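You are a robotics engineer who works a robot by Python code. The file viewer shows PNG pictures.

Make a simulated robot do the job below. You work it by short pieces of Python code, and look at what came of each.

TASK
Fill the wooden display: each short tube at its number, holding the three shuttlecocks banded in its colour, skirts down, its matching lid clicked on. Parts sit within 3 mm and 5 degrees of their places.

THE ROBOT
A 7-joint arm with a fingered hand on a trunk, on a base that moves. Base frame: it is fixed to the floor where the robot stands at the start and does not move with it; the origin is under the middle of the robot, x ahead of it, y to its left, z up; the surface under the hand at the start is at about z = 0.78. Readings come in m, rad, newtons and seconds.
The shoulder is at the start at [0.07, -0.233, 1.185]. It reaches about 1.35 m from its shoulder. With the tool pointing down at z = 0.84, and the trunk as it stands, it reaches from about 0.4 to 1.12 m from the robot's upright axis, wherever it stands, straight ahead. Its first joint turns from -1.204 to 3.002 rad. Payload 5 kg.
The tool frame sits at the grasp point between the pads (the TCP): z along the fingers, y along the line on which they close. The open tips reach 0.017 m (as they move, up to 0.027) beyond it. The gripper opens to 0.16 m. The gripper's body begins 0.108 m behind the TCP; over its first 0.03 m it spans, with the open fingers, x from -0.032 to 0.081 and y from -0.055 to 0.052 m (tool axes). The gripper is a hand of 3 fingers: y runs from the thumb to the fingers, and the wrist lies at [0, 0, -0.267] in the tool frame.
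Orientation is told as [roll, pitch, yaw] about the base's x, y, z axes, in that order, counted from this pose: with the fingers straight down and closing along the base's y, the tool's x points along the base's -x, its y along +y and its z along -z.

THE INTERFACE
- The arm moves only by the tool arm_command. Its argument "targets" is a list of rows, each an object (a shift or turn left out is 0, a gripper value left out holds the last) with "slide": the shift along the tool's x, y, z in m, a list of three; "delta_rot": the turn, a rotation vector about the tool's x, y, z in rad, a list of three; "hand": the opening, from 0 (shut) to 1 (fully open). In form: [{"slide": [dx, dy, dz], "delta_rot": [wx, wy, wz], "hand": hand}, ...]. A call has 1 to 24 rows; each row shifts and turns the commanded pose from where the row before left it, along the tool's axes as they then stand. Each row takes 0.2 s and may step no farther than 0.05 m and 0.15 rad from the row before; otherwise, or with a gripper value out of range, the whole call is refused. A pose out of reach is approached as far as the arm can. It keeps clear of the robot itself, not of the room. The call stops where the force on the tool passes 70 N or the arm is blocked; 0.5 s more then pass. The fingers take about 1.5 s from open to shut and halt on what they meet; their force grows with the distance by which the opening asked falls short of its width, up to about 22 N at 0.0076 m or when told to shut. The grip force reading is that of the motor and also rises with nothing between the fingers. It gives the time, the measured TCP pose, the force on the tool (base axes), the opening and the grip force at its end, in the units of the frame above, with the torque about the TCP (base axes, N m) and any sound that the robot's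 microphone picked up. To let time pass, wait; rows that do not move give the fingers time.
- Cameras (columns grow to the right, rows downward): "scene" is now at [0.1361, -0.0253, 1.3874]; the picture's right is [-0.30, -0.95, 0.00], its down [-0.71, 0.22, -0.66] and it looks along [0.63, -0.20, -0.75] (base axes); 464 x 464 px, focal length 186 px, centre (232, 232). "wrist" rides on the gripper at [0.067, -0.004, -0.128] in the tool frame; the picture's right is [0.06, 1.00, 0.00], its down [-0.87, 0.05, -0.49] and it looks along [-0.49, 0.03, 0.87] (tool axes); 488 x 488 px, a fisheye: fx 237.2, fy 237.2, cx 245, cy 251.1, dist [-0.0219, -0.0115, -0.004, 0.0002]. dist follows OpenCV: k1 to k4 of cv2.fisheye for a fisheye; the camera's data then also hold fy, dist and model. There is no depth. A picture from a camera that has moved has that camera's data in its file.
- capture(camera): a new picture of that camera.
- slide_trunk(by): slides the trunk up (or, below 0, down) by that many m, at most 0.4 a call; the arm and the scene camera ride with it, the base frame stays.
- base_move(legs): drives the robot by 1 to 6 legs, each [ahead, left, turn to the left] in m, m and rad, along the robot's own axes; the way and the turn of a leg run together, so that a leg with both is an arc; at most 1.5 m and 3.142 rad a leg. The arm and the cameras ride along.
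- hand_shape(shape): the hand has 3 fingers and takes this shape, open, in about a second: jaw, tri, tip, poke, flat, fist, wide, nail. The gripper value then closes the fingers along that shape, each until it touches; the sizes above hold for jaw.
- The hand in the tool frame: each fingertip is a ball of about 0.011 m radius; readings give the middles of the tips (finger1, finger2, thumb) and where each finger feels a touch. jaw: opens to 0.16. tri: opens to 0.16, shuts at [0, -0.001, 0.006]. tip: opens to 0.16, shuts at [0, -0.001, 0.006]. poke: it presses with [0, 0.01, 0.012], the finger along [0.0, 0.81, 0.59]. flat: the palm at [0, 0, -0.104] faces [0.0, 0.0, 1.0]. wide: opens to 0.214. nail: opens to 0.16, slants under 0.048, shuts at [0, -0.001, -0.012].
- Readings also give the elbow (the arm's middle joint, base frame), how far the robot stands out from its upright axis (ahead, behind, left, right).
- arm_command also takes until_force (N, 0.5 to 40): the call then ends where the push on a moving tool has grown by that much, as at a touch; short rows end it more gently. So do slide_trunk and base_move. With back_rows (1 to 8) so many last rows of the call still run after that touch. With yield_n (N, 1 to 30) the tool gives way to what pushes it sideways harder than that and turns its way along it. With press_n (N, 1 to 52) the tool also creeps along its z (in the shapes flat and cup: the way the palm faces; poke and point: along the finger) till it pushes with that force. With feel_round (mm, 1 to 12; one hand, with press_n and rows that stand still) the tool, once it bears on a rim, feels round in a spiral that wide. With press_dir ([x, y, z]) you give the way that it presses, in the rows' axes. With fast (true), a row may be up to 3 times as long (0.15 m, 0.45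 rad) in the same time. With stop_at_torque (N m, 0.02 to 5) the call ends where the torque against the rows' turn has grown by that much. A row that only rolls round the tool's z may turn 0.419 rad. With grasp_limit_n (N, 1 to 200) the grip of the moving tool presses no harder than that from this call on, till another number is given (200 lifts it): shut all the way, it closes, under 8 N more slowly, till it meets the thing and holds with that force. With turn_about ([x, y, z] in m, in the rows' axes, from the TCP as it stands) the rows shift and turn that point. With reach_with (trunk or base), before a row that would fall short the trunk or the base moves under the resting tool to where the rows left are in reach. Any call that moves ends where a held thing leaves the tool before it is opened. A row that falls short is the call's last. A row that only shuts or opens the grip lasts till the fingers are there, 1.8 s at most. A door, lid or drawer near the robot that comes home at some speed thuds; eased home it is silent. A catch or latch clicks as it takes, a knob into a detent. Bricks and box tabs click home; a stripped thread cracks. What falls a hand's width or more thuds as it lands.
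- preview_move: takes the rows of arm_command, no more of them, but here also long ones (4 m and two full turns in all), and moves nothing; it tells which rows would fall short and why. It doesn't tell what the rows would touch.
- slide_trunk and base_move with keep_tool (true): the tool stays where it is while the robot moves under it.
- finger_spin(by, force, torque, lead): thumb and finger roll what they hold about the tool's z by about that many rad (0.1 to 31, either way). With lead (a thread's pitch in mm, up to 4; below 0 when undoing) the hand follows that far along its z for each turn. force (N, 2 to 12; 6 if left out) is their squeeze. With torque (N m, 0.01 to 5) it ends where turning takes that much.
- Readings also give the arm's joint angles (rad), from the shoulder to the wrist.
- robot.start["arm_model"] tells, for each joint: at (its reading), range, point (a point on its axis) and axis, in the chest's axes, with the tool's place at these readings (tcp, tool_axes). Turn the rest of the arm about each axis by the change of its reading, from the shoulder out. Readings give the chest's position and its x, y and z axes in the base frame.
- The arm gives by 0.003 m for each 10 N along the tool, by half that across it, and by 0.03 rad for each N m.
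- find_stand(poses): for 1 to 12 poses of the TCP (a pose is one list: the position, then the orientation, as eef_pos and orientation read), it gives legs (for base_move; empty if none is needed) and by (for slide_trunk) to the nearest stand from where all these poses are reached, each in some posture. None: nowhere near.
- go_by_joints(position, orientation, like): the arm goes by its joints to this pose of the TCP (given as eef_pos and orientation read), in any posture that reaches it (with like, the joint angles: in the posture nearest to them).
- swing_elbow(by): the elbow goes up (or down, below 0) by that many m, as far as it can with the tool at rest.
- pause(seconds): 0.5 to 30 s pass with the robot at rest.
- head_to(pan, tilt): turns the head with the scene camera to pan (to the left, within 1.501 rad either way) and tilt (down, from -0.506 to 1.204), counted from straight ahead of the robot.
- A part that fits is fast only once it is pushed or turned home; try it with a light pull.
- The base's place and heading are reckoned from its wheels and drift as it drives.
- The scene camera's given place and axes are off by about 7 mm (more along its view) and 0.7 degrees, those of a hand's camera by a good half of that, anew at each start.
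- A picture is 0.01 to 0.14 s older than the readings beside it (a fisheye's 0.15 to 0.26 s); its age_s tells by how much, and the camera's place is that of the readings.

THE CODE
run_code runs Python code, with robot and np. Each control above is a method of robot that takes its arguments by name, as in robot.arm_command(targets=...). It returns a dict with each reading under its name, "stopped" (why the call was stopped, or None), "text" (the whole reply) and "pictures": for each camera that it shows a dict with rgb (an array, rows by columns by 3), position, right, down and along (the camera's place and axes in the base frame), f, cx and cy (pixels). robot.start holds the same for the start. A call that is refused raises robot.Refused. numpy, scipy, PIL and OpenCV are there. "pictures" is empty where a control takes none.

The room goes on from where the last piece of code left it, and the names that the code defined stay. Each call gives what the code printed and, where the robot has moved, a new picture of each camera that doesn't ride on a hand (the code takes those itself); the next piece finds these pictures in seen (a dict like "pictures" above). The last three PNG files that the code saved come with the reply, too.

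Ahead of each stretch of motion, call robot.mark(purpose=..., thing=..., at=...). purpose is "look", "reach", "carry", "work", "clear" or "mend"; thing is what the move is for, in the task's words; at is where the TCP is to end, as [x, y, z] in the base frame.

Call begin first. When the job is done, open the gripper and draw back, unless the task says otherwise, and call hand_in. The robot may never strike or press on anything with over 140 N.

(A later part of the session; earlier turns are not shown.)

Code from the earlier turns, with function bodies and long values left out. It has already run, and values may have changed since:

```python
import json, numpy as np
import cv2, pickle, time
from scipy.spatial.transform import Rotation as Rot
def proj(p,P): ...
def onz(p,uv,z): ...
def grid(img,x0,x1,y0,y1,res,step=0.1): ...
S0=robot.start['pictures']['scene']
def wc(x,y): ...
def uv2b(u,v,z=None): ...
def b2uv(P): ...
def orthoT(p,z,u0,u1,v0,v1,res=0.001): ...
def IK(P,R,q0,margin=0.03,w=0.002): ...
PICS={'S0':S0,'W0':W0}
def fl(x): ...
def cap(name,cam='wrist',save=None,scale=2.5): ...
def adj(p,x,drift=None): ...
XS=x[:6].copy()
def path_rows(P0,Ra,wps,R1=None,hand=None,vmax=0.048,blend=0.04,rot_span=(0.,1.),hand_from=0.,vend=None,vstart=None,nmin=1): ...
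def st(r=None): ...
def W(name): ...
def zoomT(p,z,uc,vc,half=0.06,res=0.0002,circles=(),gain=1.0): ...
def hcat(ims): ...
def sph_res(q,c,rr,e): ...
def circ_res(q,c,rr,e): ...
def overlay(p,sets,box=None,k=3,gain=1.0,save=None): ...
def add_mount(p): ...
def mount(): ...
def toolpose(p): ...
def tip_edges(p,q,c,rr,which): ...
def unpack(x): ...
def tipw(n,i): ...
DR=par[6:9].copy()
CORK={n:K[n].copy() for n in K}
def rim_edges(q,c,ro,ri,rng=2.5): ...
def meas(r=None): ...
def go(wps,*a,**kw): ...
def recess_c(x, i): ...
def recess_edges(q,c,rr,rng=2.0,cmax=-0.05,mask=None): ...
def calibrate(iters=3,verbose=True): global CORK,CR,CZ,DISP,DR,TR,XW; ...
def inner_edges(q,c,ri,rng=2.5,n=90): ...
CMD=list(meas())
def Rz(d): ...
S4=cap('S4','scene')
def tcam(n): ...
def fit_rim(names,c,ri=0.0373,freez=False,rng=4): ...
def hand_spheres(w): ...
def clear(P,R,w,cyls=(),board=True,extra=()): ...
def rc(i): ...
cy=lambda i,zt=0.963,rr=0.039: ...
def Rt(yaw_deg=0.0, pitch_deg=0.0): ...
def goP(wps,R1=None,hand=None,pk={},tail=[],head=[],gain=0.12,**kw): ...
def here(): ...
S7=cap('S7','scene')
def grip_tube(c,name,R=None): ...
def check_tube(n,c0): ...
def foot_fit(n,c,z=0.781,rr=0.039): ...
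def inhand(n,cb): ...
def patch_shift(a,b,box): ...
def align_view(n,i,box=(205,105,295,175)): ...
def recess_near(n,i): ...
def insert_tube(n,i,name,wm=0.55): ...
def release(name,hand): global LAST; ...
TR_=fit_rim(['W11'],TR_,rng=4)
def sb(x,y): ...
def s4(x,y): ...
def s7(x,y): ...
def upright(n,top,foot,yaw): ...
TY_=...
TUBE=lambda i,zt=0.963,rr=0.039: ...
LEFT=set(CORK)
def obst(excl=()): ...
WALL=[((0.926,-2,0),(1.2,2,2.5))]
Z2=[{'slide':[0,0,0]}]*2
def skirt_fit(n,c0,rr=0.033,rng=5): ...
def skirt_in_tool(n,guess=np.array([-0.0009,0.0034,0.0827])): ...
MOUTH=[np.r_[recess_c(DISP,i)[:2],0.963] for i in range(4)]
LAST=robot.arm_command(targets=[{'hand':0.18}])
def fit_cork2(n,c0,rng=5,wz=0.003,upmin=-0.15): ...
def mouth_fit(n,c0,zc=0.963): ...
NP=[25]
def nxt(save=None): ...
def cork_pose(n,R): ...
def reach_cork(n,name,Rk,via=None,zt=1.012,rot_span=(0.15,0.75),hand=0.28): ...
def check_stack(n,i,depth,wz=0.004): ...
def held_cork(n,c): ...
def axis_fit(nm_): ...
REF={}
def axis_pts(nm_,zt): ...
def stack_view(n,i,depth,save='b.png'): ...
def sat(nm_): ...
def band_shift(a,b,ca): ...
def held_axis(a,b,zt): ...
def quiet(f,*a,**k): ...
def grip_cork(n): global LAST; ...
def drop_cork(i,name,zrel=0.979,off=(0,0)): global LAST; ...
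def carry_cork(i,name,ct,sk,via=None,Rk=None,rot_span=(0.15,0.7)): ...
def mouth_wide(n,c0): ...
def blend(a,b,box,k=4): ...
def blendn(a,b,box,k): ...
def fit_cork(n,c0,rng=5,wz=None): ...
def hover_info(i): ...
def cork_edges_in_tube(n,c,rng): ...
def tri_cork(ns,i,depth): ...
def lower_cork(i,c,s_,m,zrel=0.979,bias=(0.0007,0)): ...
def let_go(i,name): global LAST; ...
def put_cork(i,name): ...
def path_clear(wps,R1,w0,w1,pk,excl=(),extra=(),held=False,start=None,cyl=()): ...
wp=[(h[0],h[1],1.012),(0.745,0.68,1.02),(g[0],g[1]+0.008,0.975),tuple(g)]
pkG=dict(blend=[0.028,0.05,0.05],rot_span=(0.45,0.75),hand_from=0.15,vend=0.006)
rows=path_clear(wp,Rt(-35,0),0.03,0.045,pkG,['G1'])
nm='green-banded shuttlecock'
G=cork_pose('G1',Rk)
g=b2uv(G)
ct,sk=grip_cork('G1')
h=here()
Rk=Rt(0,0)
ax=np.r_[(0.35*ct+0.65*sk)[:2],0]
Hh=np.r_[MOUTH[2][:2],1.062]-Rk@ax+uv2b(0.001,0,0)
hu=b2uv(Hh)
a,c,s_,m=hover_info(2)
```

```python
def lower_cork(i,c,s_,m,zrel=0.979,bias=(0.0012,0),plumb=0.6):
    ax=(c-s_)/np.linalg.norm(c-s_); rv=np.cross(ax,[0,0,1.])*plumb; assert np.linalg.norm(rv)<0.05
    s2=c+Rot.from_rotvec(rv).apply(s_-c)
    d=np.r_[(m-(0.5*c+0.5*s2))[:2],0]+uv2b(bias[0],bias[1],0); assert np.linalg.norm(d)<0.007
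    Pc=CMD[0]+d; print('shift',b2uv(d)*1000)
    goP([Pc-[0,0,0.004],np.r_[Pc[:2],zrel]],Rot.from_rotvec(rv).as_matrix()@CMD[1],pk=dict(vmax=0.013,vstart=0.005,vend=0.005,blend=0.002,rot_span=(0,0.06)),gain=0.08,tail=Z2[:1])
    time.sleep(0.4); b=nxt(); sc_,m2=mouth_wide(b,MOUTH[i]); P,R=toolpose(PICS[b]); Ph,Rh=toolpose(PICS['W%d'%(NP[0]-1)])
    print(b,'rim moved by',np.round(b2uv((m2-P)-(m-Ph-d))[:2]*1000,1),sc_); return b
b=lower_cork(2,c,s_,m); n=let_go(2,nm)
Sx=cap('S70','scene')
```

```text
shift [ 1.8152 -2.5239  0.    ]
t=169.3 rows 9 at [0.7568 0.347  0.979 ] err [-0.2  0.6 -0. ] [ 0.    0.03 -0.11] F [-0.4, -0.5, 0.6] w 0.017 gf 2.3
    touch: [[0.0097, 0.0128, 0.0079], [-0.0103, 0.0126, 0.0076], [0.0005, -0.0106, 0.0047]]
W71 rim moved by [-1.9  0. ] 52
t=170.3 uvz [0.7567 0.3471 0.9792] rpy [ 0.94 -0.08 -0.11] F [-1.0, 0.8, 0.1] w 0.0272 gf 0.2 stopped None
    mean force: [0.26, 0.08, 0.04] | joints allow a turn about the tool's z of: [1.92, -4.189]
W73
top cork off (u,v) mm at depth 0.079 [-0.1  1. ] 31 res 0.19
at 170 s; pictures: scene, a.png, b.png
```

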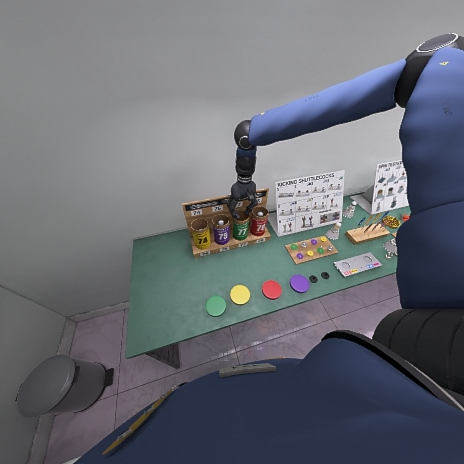

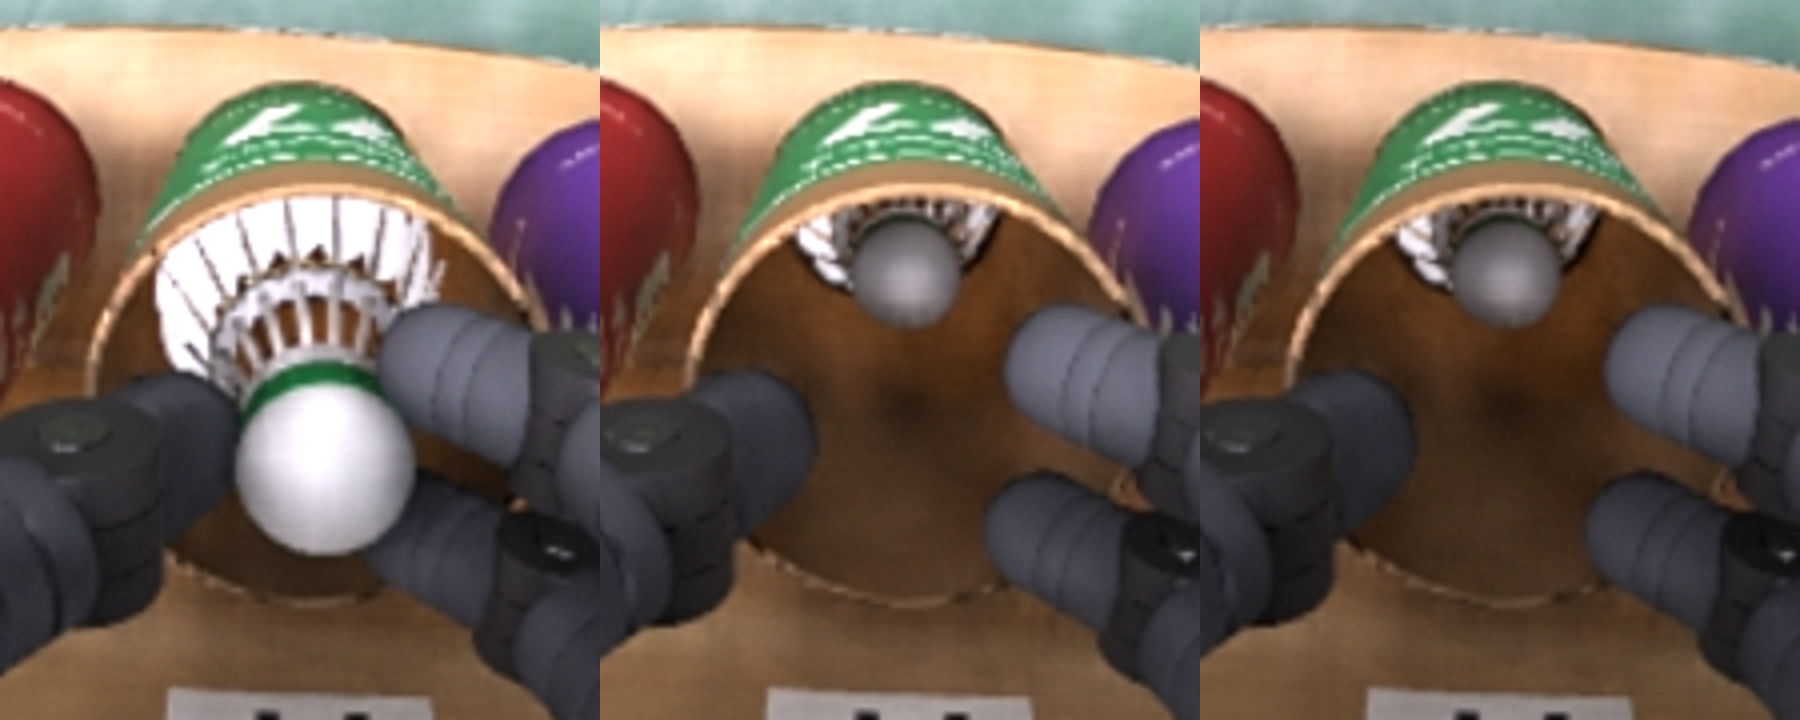

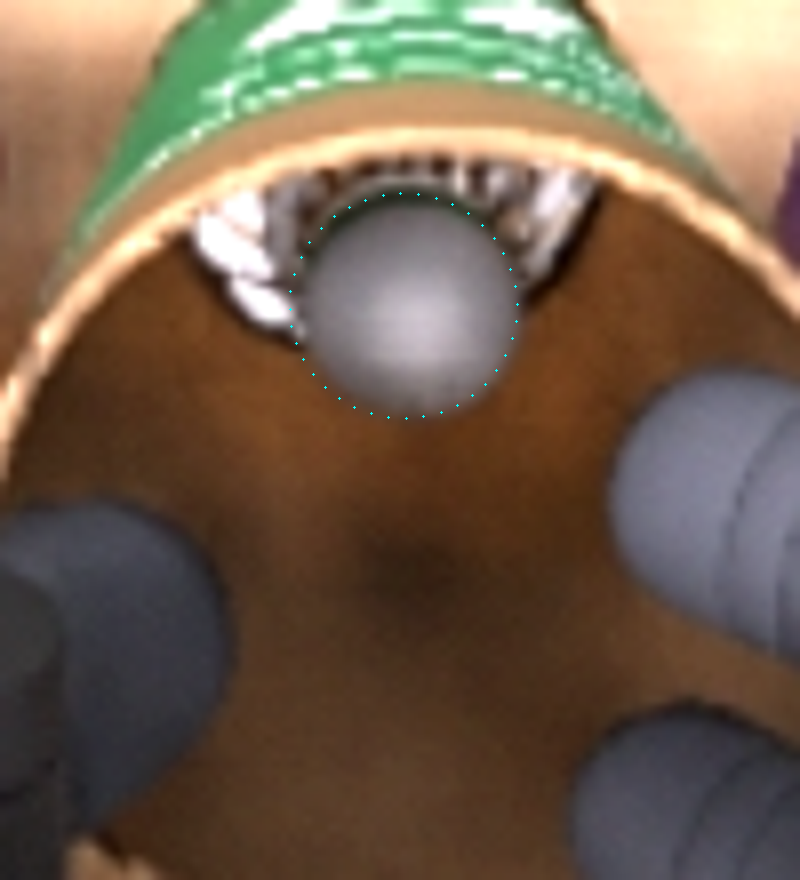

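```python
S7a=adj(S7,XS); S4a=adj(S4,XS)
kn=[(np.r_[MOUTH[1][:2],0.963],None)]
# check the scene camera against things measured by the wrist camera
pts=[np.r_[TY_[:2],0.954],np.r_[TR_[:2],0.954],np.r_[MOUTH[1][:2],0.963],uv2b(0.7057,0.1374,0.784)]+[CORK[k] for k in('R3','R1','P1','Y1','R2','G1')]
overlay(S7,[(proj(S7a,np.array(pts)),(0,255,255))],(120,190,300,335),8,1.2,'a.png')
Y3s,G2s,G3s=s7(253,577),s7(396,386),s7(819,690)
for k,uv in(('Y3',Y3s),('G2',G2s),('G3',G3s)): print(k,b2uv(onz(S7a,uv,0.8663)))
print('Y3 S0',b2uv(onz(adj(S0,XS,DR),sb(687,690),0.8663)))
for k in('W52','W58','W64'):
    c,e=fit_cork(k,onz(W(k),np.array([32.,130.]),0.8663),rng=5)
box=(0.3,0.95,-0.85,0.2)
grid(orthoT(S7a,0.781,*box,0.0007),*box,0.0007).save('b.png')
overlay(PICS['W52'],[],(0,60,130,300),6,1.2,'c.png')
```

```text
Y3 [ 0.6305 -0.1638  0.8663]
G2 [ 0.7516 -0.3693  0.8663]
G3 [ 0.4636 -0.4113  0.8663]
Y3 S0 [ 0.6307 -0.1647  0.8663]
cork W52 [ 0.6247 -0.1672  0.8663] 30 med res 0.41
cork W58 [ 0.6228 -0.1702  0.8663] 29 med res 0.36
cork W64 [ 0.6239 -0.1694  0.8663] 28 med res 0.35
at 170 s; pictures: a.png, b.png, c.png
```

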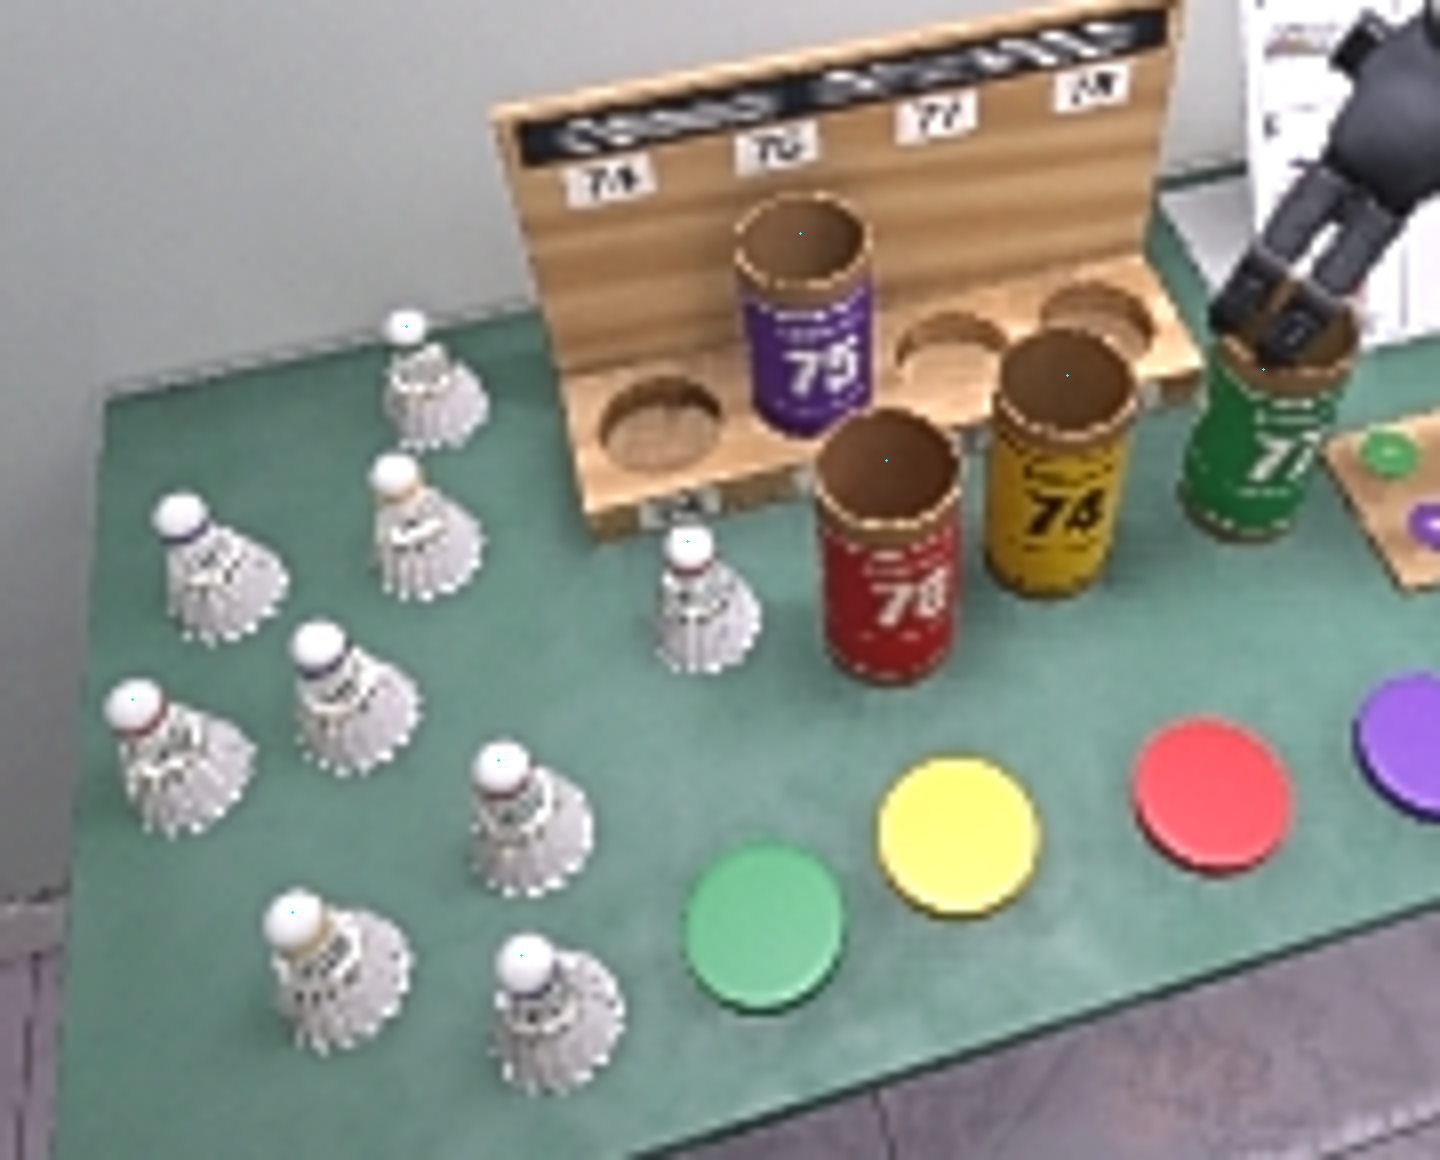

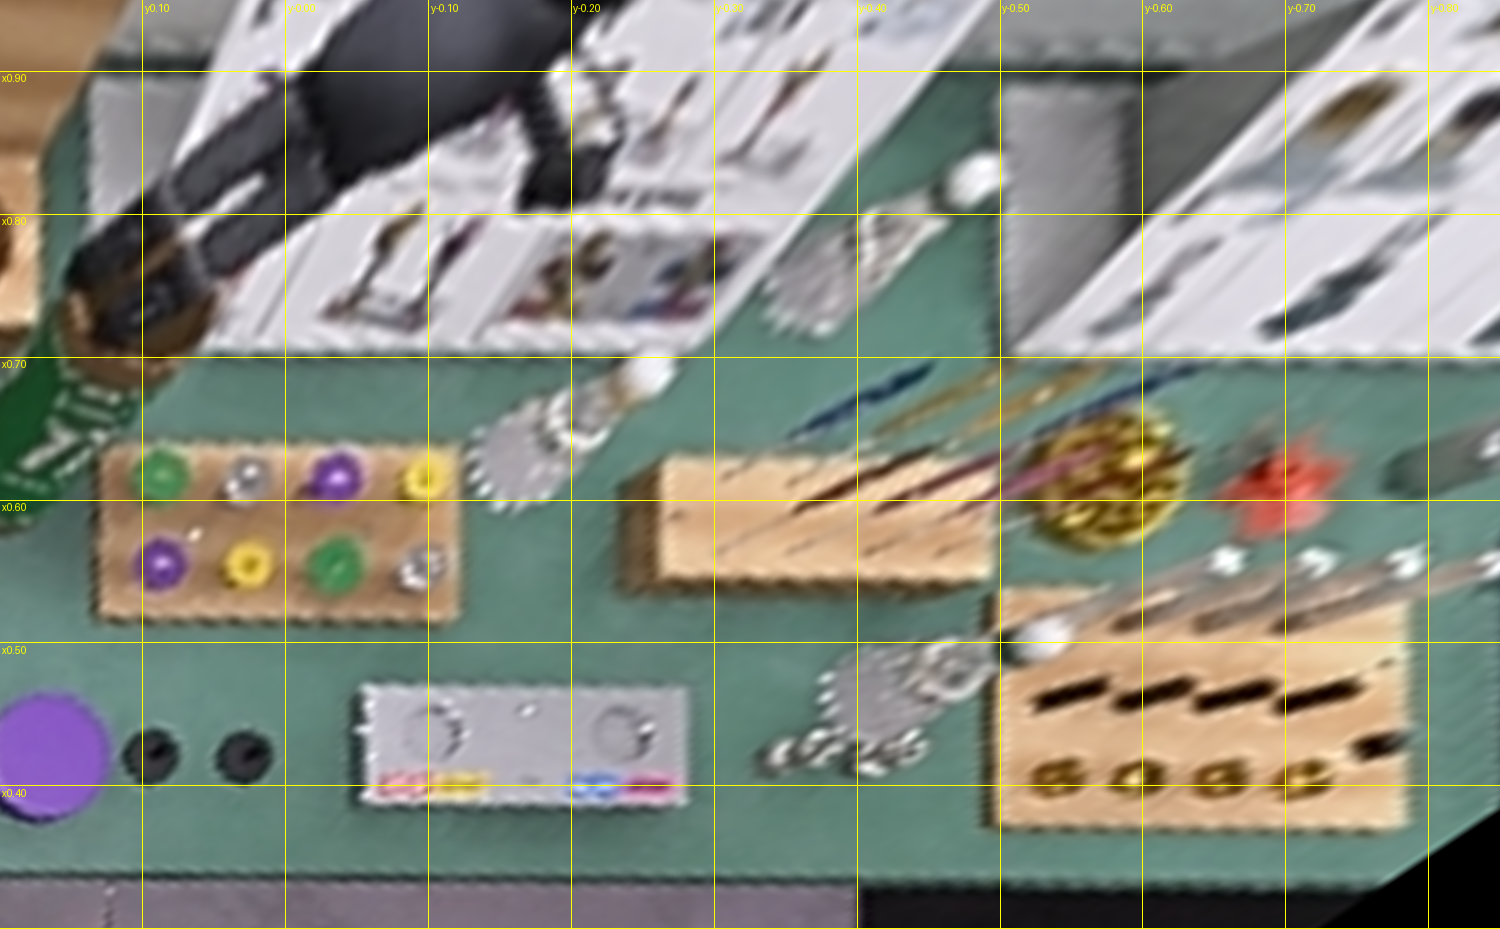

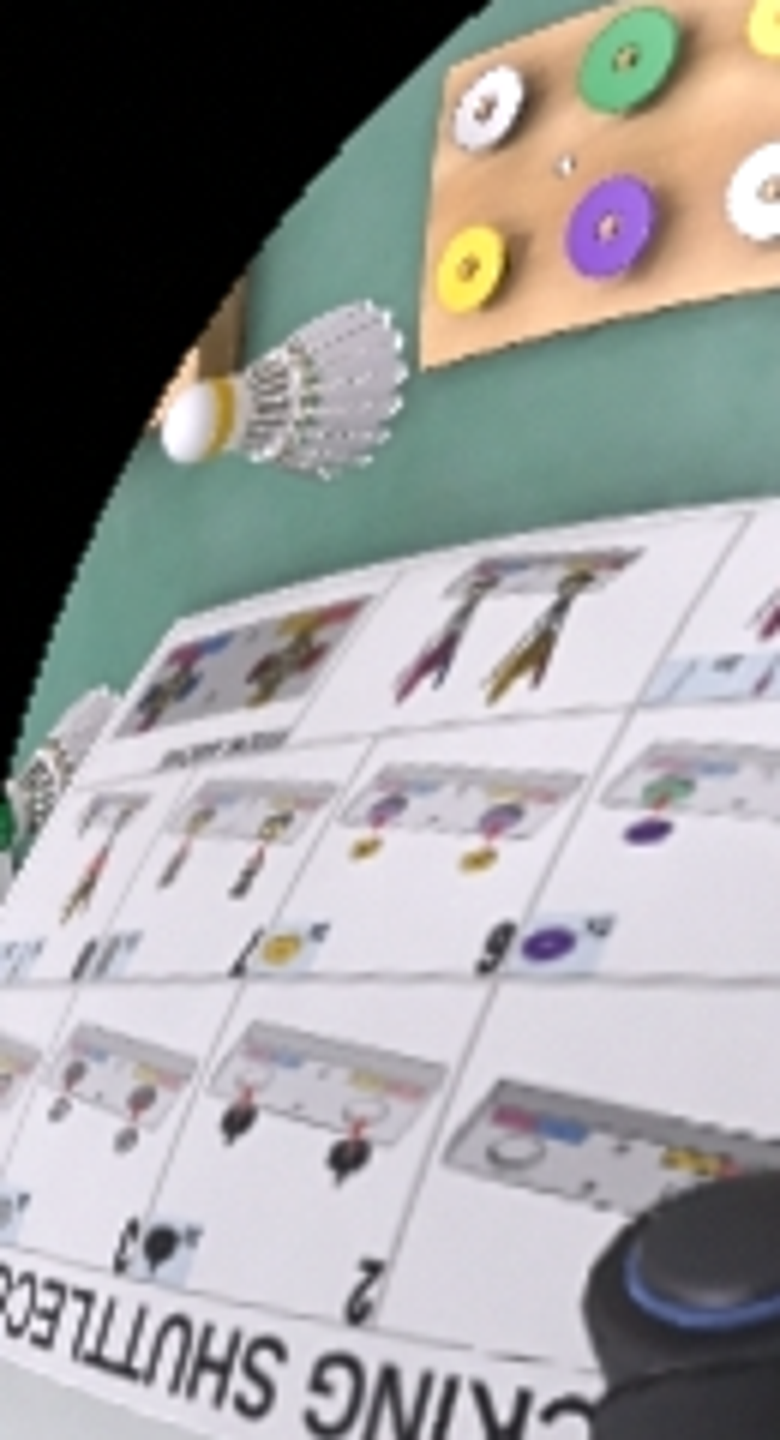

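```python
CORK['Y3']=uv2b(0.625,-0.167,0.8663); CORK['G2']=uv2b(0.749,-0.372,0.8663); CORK['G3']=uv2b(0.461,-0.414,0.8663); LEFT|={'Y3','G2','G3'}
def poster_boxes(v0,v1):
    zs=np.linspace(0.781,1.05,19); return [((0.704+0.142*(za-0.784)/0.263,v0,za),(0.92,v1,zb)) for za,zb in zip(zs[:-1],zs[1:])]
EXTRA=poster_boxes(-0.292,0.14)+poster_boxes(-0.95,-0.497)+[((0.54,-0.46,0.78),(0.615,-0.265,0.925)),((0.49,-0.8,0.78),(0.53,-0.53,0.875))]
def minclear(P,R,w,excl):
    c=clear(P,R,w,obst(excl),True,list(WALL)+EXTRA); return float(c.min()),int(c.argmin())-len(obst(excl))
for k in('Y3','G2','G3'):
    print(k,[(yaw,minclear(cork_pose(k,Rt(yaw,0)),Rt(yaw,0),0.05,[k])) for yaw in(-30,-15,0,15,30,45)])
ch=np.array(LAST['chest position']); CA=np.array(LAST['chest axes']).T; qn=np.array(LAST['joint angles'])
for shift in(0,0.3):
  for k,yaw in(('Y3',15),('G2',20),('G3',0)):
    for z in(0.867,1.03):
        P=np.r_[CORK[k][:2],z]+uv2b(0,shift,0); q,e=IK(CA.T@(P-ch),CA.T@Rt(yaw,0),qn); print(shift,k,z,'err %.4f'%e,np.round(q,2))
def long_row(P1,R1,start=None):
    P,R=start or CMD; return {'slide':fl(R.T@(P1-P)),'delta_rot':fl(Rot.from_matrix(R.T@R1).as_rotvec())}
for k,yaw in(('Y3',15),('G2',20),('G3',0)):
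    Ra=Rt(yaw,0); A=np.r_[CORK[k][:2],1.02]; print(k,robot.preview_move(targets=[long_row(A,Ra),long_row(A-[0,0,0.153],Ra,(A,Ra))])['text'])
```

```text
Y3 [(-30, (22.4, 38)), (-15, (15.5, 38)), (0, (14.5, 38)), (15, (25.1, 38)), (30, (41.4, 38)), (45, (51.7, 38))]
G2 [(-30, (7.2, 11)), (-15, (10.7, 11)), (0, (7.1, 10)), (15, (12.3, 9)), (30, (20.1, 8)), (45, (29.5, 7))]
G3 [(-30, (22.1, 38)), (-15, (35.5, 38)), (0, (51.0, 38)), (15, (48.0, 38)), (30, (30.3, 38)), (45, (14.4, 38))]
0 Y3 0.867 err 0.0000 [ 2.    1.28 -2.52  1.49 -1.04  0.16 -0.07]
0 Y3 1.03 err 0.0000 [ 2.18  1.37 -2.31  1.53 -1.43  0.12 -0.13]
0 G2 0.867 err 0.0005 [ 1.46  0.84 -2.54  0.33 -0.96  0.91 -0.52]
0 G2 1.03 err 0.0014 [ 1.7   0.86 -2.54  0.33 -1.31  0.84 -0.8 ]
0 G3 0.867 err 0.0000 [ 1.91  1.52 -2.36  1.09 -1.18  0.21 -0.39]
0 G3 1.03 err 0.0005 [ 0.05  1.68 -0.24  1.15 -1.44  0.18 -0.43]
0.3 Y3 0.867 err 0.0000 [ 1.9   1.08 -2.4   1.94 -1.02 -0.04  0.52]
0.3 Y3 1.03 err 0.0000 [ 2.13  1.15 -2.29  2.03 -1.3   0.11  0.55]
0.3 G2 0.867 err 0.0000 [ 1.9   1.   -2.54  1.4  -0.92  0.28  0.06]
0.3 G2 1.03 err 0.0000 [ 2.15  1.04 -2.5   1.46 -1.19  0.32 -0.01]
0.3 G3 0.867 err 0.0000 [ 1.83  1.65 -2.16  1.87 -1.26 -0.12  0.2 ]
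0.3 G3 1.03 err 0.0002 [ 0.78  1.73 -0.89  1.96 -1.44  0.07  0.27]
Y3 every row is in reach
fingertips at the last pose, as now bent (base frame): [[0.461, -0.416, 0.859], [0.49, -0.423, 0.859], [0.464, -0.47, 0.861]]
G2 every row is in reach
fingertips at the last pose, as now bent (base frame): [[0.47, -0.656, 0.859], [0.5, -0.661, 0.859], [0.477, -0.71, 0.861]]
G3 would fall short: row 1, 2 (row 1: joint 3, 5 at its end (1 is at the shoulder); short by 0.26 m and 0.0 rad; another posture of the arm reaches the last pose; with reach_with the robot looks for a place from which the rows are in reach)
fingertips at the last pose, as now bent (base frame): [[0.207, -0.554, 0.859], [0.234, -0.568, 0.859], [0.196, -0.607, 0.861]]
at 170 s; pictures: scene
```

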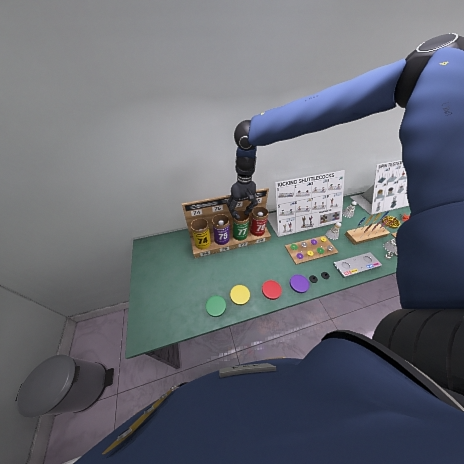

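```python
need={'Y3':(0.625,-0.167,(0.867,1.05),25),'G2':(0.749,-0.372,(0.867,1.03),35),'G3':(0.461,-0.414,(0.867,1.0),0),'t74':(0.756,0.555,(0.97,1.09),0),'t78':(0.754,0.25,(0.97,1.09),0),
'lG':(0.432,0.565,(0.80,0.95),30),'lY':(0.448,0.45,(0.80,0.95),30),'lR':(0.43,0.305,(0.80,0.95),30),'lP':(0.42,0.168,(0.80,0.95),30)}
for du,dv,dz in((0,0.3,0),(0,0.4,0),(0,0.4,0.1),(0.08,0.38,0),(0.08,0.38,0.08)):
    out=[]
    for k,(u,v,zs,yaw) in need.items():
        for z in zs:
            P=uv2b(u+du,v+dv,z-dz); q,e=IK(CA.T@(P-ch),CA.T@Rt(yaw,0),np.array([1.85,0.7,-2.1,1.8,-1.1,0.1,0.5]),margin=0.1,w=0.001)
            if e>0.0003 or q[0]<1.3: out.append((k,z,round(e,3),np.round(q,1).tolist()))
    print(du,dv,dz,out)
```

```text
0 0.3 0 [('G3', 1.0, np.float64(0.0), [0.7, 1.7, -0.9, 2.0, -1.4, 0.0, 0.3]), ('lP', 0.95, np.float64(0.042), [1.6, 0.6, -1.9, 2.4, -1.4, -0.1, 1.2])]
0 0.4 0 [('G3', 1.0, np.float64(0.0), [0.4, 1.7, -0.6, 2.1, -1.4, 0.0, 0.5]), ('lG', 0.95, np.float64(0.002), [1.6, -0.3, -1.8, 1.8, -1.4, -0.0, 1.5]), ('lP', 0.95, np.float64(0.016), [1.6, 0.4, -1.9, 2.4, -1.4, -0.1, 1.5])]
0 0.4 0.1 [('lG', 0.8, np.float64(0.0), [1.2, -0.3, -2.0, 1.5, -1.3, -0.3, 1.3]), ('lG', 0.95, np.float64(0.001), [1.4, -0.3, -1.8, 1.7, -1.4, -0.2, 1.5])]
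0.08 0.38 0 [('G3', 1.0, np.float64(0.024), [2.3, 1.5, -2.5, 1.9, -1.4, 0.0, 0.4]), ('t74', 0.97, np.float64(0.004), [1.6, -0.3, -1.9, 0.8, -1.4, 0.2, 1.2]), ('t74', 1.09, np.float64(0.004), [1.8, -0.3, -1.9, 0.9, -1.4, 0.4, 1.2])]
0.08 0.38 0.08 [('t74', 0.97, np.float64(0.007), [1.5, -0.3, -1.8, 0.8, -1.4, 0.1, 1.1]), ('t74', 1.09, np.float64(0.003), [1.7, -0.3, -1.9, 0.9, -1.4, 0.3, 1.2])]
at 170 s; pictures: none, as the robot has not moved
```

```python
for du,dv,dz in((0,0.30,0.12),(0,0.34,0.12),(0,0.37,0.12)):
    out=[]
    for k,(u,v,zs,yaw) in need.items():
        for z in zs:
            P=uv2b(u+du,v+dv,z-dz); q,e=IK(CA.T@(P-ch),CA.T@Rt(yaw,0),np.array([1.85,0.7,-2.1,1.8,-1.1,0.1,0.5]),margin=0.1,w=0.001)
            if e>0.0003 or q[0]<1.3 or dv==0.34: out.append((k,z,round(float(e),3),np.round(q,1).tolist()))
    print(du,dv,dz,*out,sep='\n   ')
print(LAST['robot x, y, heading'],LAST['trunk travel left (down, up)'])
```

```text
0
   0.3
   0.12
   ('lG', 0.8, 0.0, [1.3, -0.2, -2.1, 1.7, -1.1, -0.3, 1.3])
0
   0.34
   0.12
   ('Y3', 0.867, 0.0, [1.6, 1.0, -2.3, 1.8, -0.9, -0.2, 0.4])
   ('Y3', 1.05, 0.0, [1.9, 1.1, -2.2, 2.0, -1.2, -0.0, 0.4])
   ('G2', 0.867, 0.0, [1.6, 1.0, -2.4, 1.3, -0.8, 0.2, -0.2])
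   ('G2', 1.03, 0.0, [1.9, 1.0, -2.3, 1.5, -1.1, 0.2, -0.2])
   ('G3', 0.867, 0.0, [1.7, 1.5, -2.3, 1.8, -0.9, -0.2, 0.3])
   ('G3', 1.0, 0.0, [1.8, 1.6, -2.1, 2.0, -1.3, -0.1, 0.3])
   ('t74', 0.97, 0.0, [1.5, -0.2, -1.9, 1.2, -1.2, 0.1, 1.4])
   ('t74', 1.09, 0.0, [1.7, -0.2, -1.9, 1.3, -1.3, 0.2, 1.4])
   ('t78', 0.97, 0.0, [1.6, 0.3, -2.0, 1.6, -1.2, -0.0, 1.3])
   ('t78', 1.09, 0.0, [1.8, 0.4, -2.0, 1.7, -1.2, 0.1, 1.4])
   ('lG', 0.8, 0.0, [1.3, -0.2, -2.1, 1.6, -1.2, -0.3, 1.3])
   ('lG', 0.95, 0.0, [1.5, -0.2, -2.0, 1.8, -1.2, -0.1, 1.5])
   ('lY', 0.8, 0.0, [1.3, -0.0, -2.1, 1.8, -1.1, -0.4, 1.3])
   ('lY', 0.95, 0.0, [1.5, -0.1, -2.0, 2.0, -1.2, -0.2, 1.5])
   ('lR', 0.8, 0.0, [1.3, 0.2, -2.2, 2.0, -1.1, -0.5, 1.2])
   ('lR', 0.95, 0.0, [1.6, 0.2, -2.1, 2.2, -1.2, -0.3, 1.5])
   ('lP', 0.8, 0.0, [1.3, 0.5, -2.2, 2.1, -1.0, -0.6, 1.0])
   ('lP', 0.95, 0.0, [1.6, 0.5, -2.2, 2.4, -1.1, -0.4, 1.3])
0
   0.37
   0.12
   ('lG', 0.8, 0.0, [1.3, -0.3, -2.1, 1.5, -1.2, -0.3, 1.3])
   ('lY', 0.8, 0.0, [1.3, -0.1, -2.1, 1.7, -1.1, -0.3, 1.3])
[0.297, 0.5413, -0.501] [-0.776, 0.164]
at 170 s; pictures: none, as the robot has not moved
```

```python
nm='yellow-banded shuttlecock'
Pb,Rb=CMD[0].copy(),CMD[1].copy()
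robot.mark(purpose='clear',thing='green-banded shuttlecock',at=fl(Pb+[0,0,0.12]))
LAST=robot.slide_trunk(by=0.12); st()
time.sleep(0.4); n_a=nxt()
robot.mark(purpose='reach',thing=nm,at=fl(cork_pose('Y3',Rt(25,0))))
LAST=robot.base_move(legs=[[0,-0.32,0]]); st(); print(LAST['robot x, y, heading'],LAST['stands out'])
time.sleep(0.4); n_b=nxt('w.png'); print(n_a,n_b)
overlay(PICS[n_a],[],(60,100,440,320),4,1.1,'a.png')
```

```text
t=172.3 uvz [0.7571 0.3466 1.097 ] rpy [ 0.96  0.06 -0.07] F [-0.5, -0.1, 0.6] w 0.0273 gf 0.0 stopped None
t=175.2 uvz [0.7537 0.024  1.0981] rpy [ 0.86 -0.02 -0.3 ] F [-0.1, -0.1, 0.5] w 0.0273 gf 0.1 stopped None
[0.1422, 0.261, -0.504] [0.813, 0.28, 0.28, 0.675]
W74 W75
at 175 s; pictures: scene, w.png, a.png
```

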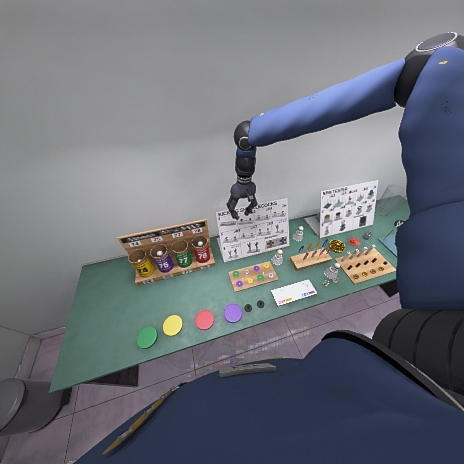

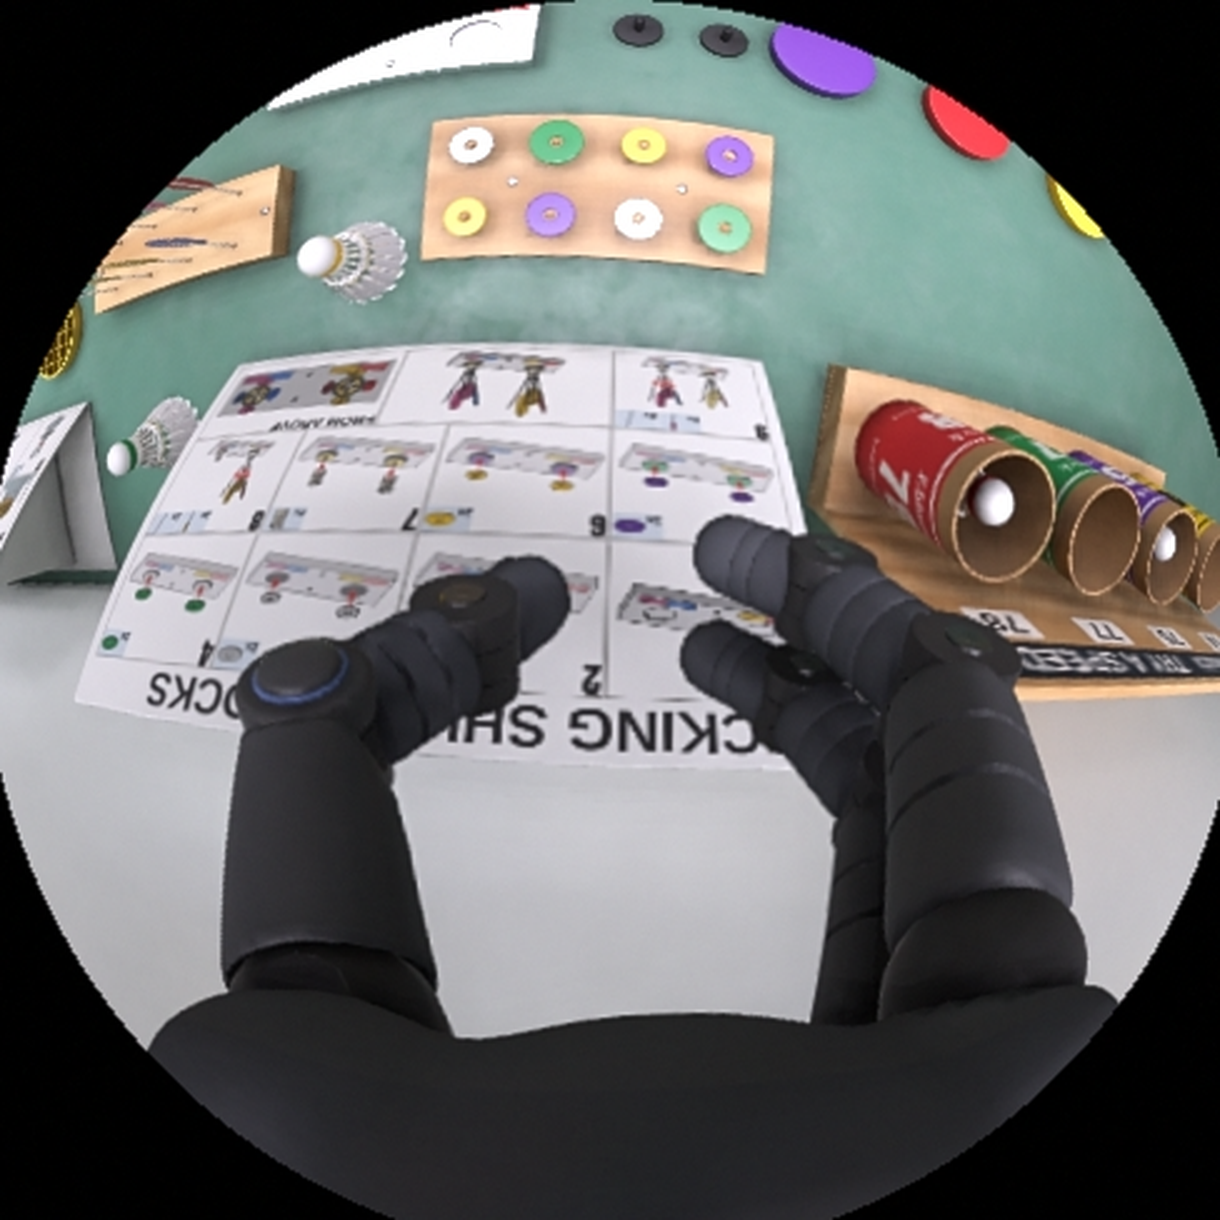

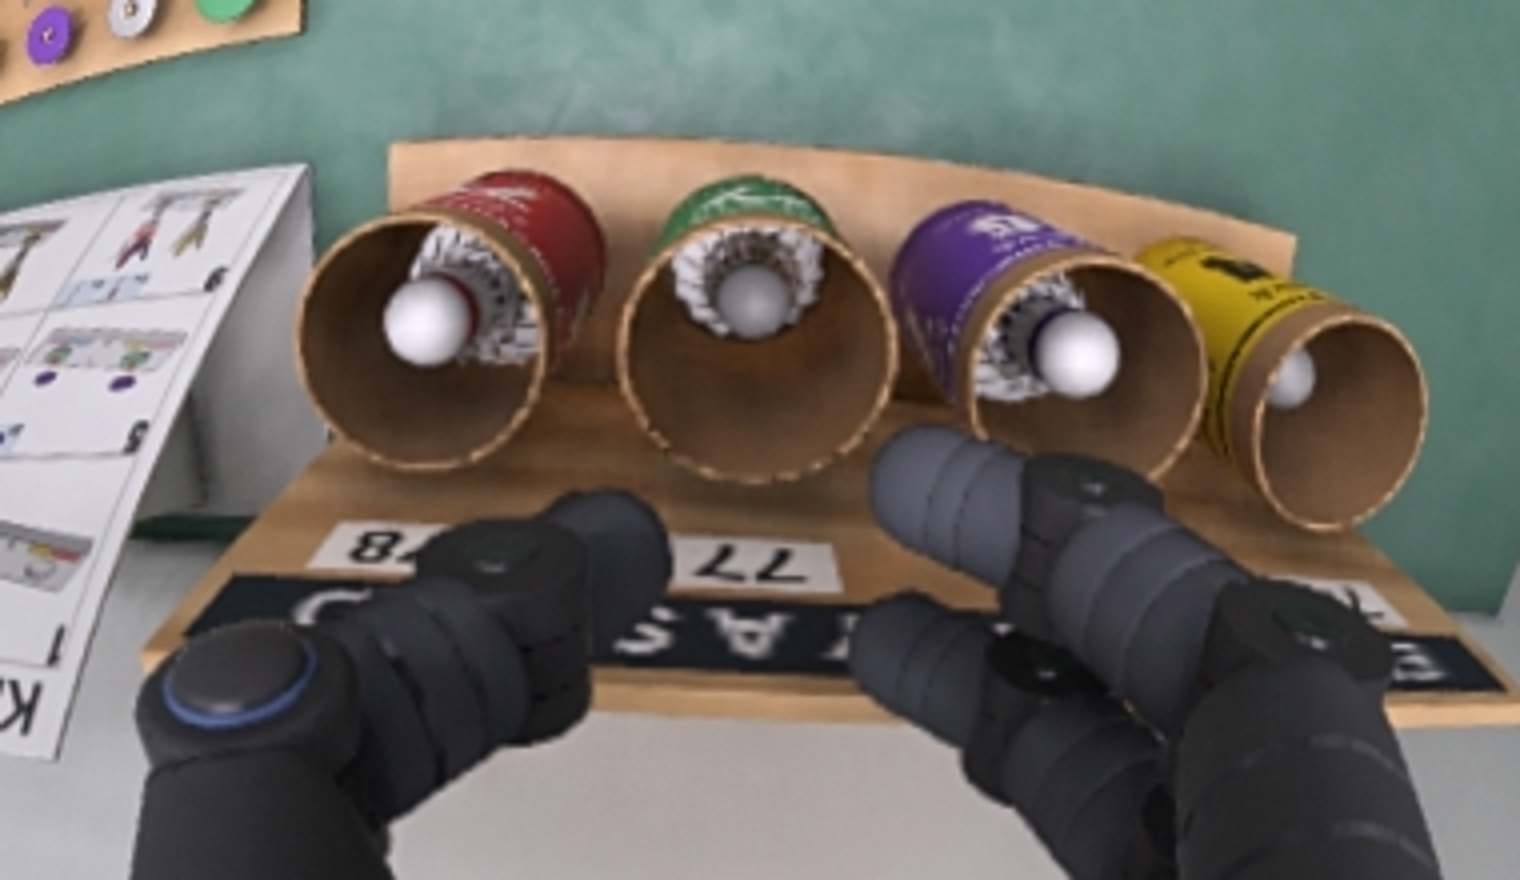

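```python
def w2(x,y): return np.array([(x+.5)/2-.5,(y+.5)/2-.5])
def a4(x,y): return np.array([60+(x+.5)/4-.5,100+(y+.5)/4-.5])
old={}; new={}
for i in range(4): old['m%d'%i]=np.mean([mouth_fit(k,MOUTH[i])[0] for k in('W70','W74')],0); print(i,b2uv(old['m%d'%i]))
MOUTH=[old['m%d'%i].copy() for i in range(4)]
for i in(2,3):
    c0=onz(W('W75'),wc(*{3:(1002,515),2:(1103,537)}[i]),0.965); new['m%d'%i]=mouth_fit('W75',c0)[0]
old['FR']=onz(W('W74'),a4(390,146),0.8208); new['FR']=onz(W('W75'),wc(846,369),0.8208)
old['bd1']=onz(W('W52'),w2(366,204),0.789); new['bd1']=onz(W('W75'),wc(766,274),0.789)
old['bd2']=onz(W('W52'),w2(375,86),0.789); new['bd2']=onz(W('W75'),wc(774,137),0.789)
old['bd3']=onz(W('W52'),w2(140,243),0.789); new['bd3']=onz(W('W75'),wc(421,260),0.789)
old['po']=onz(W('W74'),a4(306,165),0.784); new['po']=onz(W('W75'),wc(762,362),0.784)
for k in new: print(k,b2uv(old[k]),np.round(b2uv(new[k]-old[k])*1000,1))
for k,uv in(('Y3',(316,257)),('G2',(121,460))):
    c,e=fit_cork('W75',onz(W('W75'),wc(*uv),0.8663),rng=3); print(k,b2uv(onz(W('W75'),wc(*uv),0.8663)))
tri_cork(['W73','W74'],2,0.079); tri_cork(['W67','W70','W74'],3,0.016); tri_cork(['W49','W70','W74'],1,0.016)
```

```text
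0 [0.7559 0.5505 0.9664]
1 [0.7546 0.4504 0.9669]
2 [0.7549 0.3498 0.9664]
3 [0.754  0.2505 0.967 ]
m2 [0.7549 0.3498 0.9664] [ 0.3 -7.6 -1.9]
m3 [0.754  0.2505 0.967 ] [-0.3 -9.8 -0.6]
FR [0.7005 0.1935 0.8208] [-1.  -6.9  0. ]
bd1 [0.6387 0.1357 0.789 ] [-1.6 -6.5  0. ]
bd2 [0.5212 0.1352 0.789 ] [-1.7 -5.6  0. ]
bd3 [ 0.6357 -0.1143  0.789 ] [-0.1 -6.1  0. ]
po [0.7073 0.1356 0.784 ] [-1.4 -2.1  0. ]
cork W75 [ 0.6309 -0.1682  0.8663] 38 med res 0.00
Y3 [ 0.6319 -0.1689  0.8663]
cork W75 [ 0.7515 -0.3742  0.8663] 37 med res 0.09
G2 [ 0.7533 -0.3731  0.8663]
top cork vs mouth (u,v,z) mm [  3.6   1.8 -88.4] [35, 24] res 0.11
top cork vs mouth (u,v,z) mm [ -3.8  -0.8 -14.8] [37, 36, 35] res 0.20
top cork vs mouth (u,v,z) mm [ -5.   -0.2 -15.2] [37, 36, 36] res 0.30
at 175 s; pictures: none, as the robot has not moved
```

```python
DRIFT=uv2b(-0.0008,-0.007,0)
MOUTH=[uv2b(u,v,0.9635)+DRIFT for u,v in((0.7556,0.5548),(0.7538,0.4525),(0.7545,0.3500),(0.754,0.2487))]
_clear0=clear
def clear(P,R,w,cyls=(),board=True,extra=()): return _clear0(P-DRIFT,R,w,cyls,board,extra)
CORK['Y3']=uv2b(0.6309,-0.1685,0.8663); CORK['G2']=uv2b(0.7515,-0.3742,0.8663); CORK['G3']=uv2b(0.463,-0.416,0.8663)
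def obst(excl=()):
    return [TUBE(i,0.964) for i in range(4)]+[(*b2uv(CORK[n]-DRIFT)[:2],0.88,0.016) for n in sorted(LEFT) if n not in excl]
CMD[:]=list(meas())
q=W('W74'); m,_=mouth_fit('W74',old['m2']); mu=b2uv(m)
zoomT(q,m[2]-0.168,mu[0],mu[1],0.055,0.00015,[(mu[0],mu[1],0.0373),(mu[0],mu[1],0.0338)],gain=1.8).save('d.png')
Rk=Rt(25,0); G=cork_pose('Y3',Rk); g=b2uv(G)
wp=[(g[0],g[1]+0.004,0.99),tuple(g)]; pk=dict(blend=[0.07],rot_span=(0.05,0.7),vend=0.006)
path_clear(wp,Rk,0.03,0.048,pk,['Y3'],EXTRA)
robot.mark(purpose='reach',thing=nm,at=fl(G))
r=go(wp,Rk,hand=0.3,pk=pk,tail=Z2[:1])
ct,sk=grip_cork('Y3')
overlay(PICS[REF['a']],[],None,2,1.1,'w.png')
```

```text
12 [(76.2, 25), (83.9, 24), (96.6, 22), (107.1, 20), (114.7, 19), (110.3, 44), (74.9, 44), (59.0, 44), (51.2, 44), (47.0, 44), (45.0, 44), (44.4, 44)]
t=178.2 rows 12 at [ 0.6309 -0.1712  0.8674] err [-0.7  0.   0.2] [ 0.23 -0.15  0.06] F [-0.3, 0.5, 0.2] w 0.0462 gf 0.0
W76 cork in tool [-1.5167  3.1961  1.1039] 39
t=179.7 uvz [ 0.6327 -0.1729  0.8668] rpy [ 0.14 -0.01 25.09] F [0.3, -0.6, 0.4] w 0.0162 gf 3.0 stopped None
    touch: [[0.0101, 0.0125, 0.0072], [-0.011, 0.0128, 0.0074], [-0.0002, -0.0115, 0.005]] | joints allow a turn about the tool's z of: [2.793, -3.316]
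held: cork [-0.4188  2.0354  1.1082] skirt [-0.1849  1.8269 84.4084] 0.9975043314992944
at 180 s; pictures: scene, d.png, c.png, w.png
```

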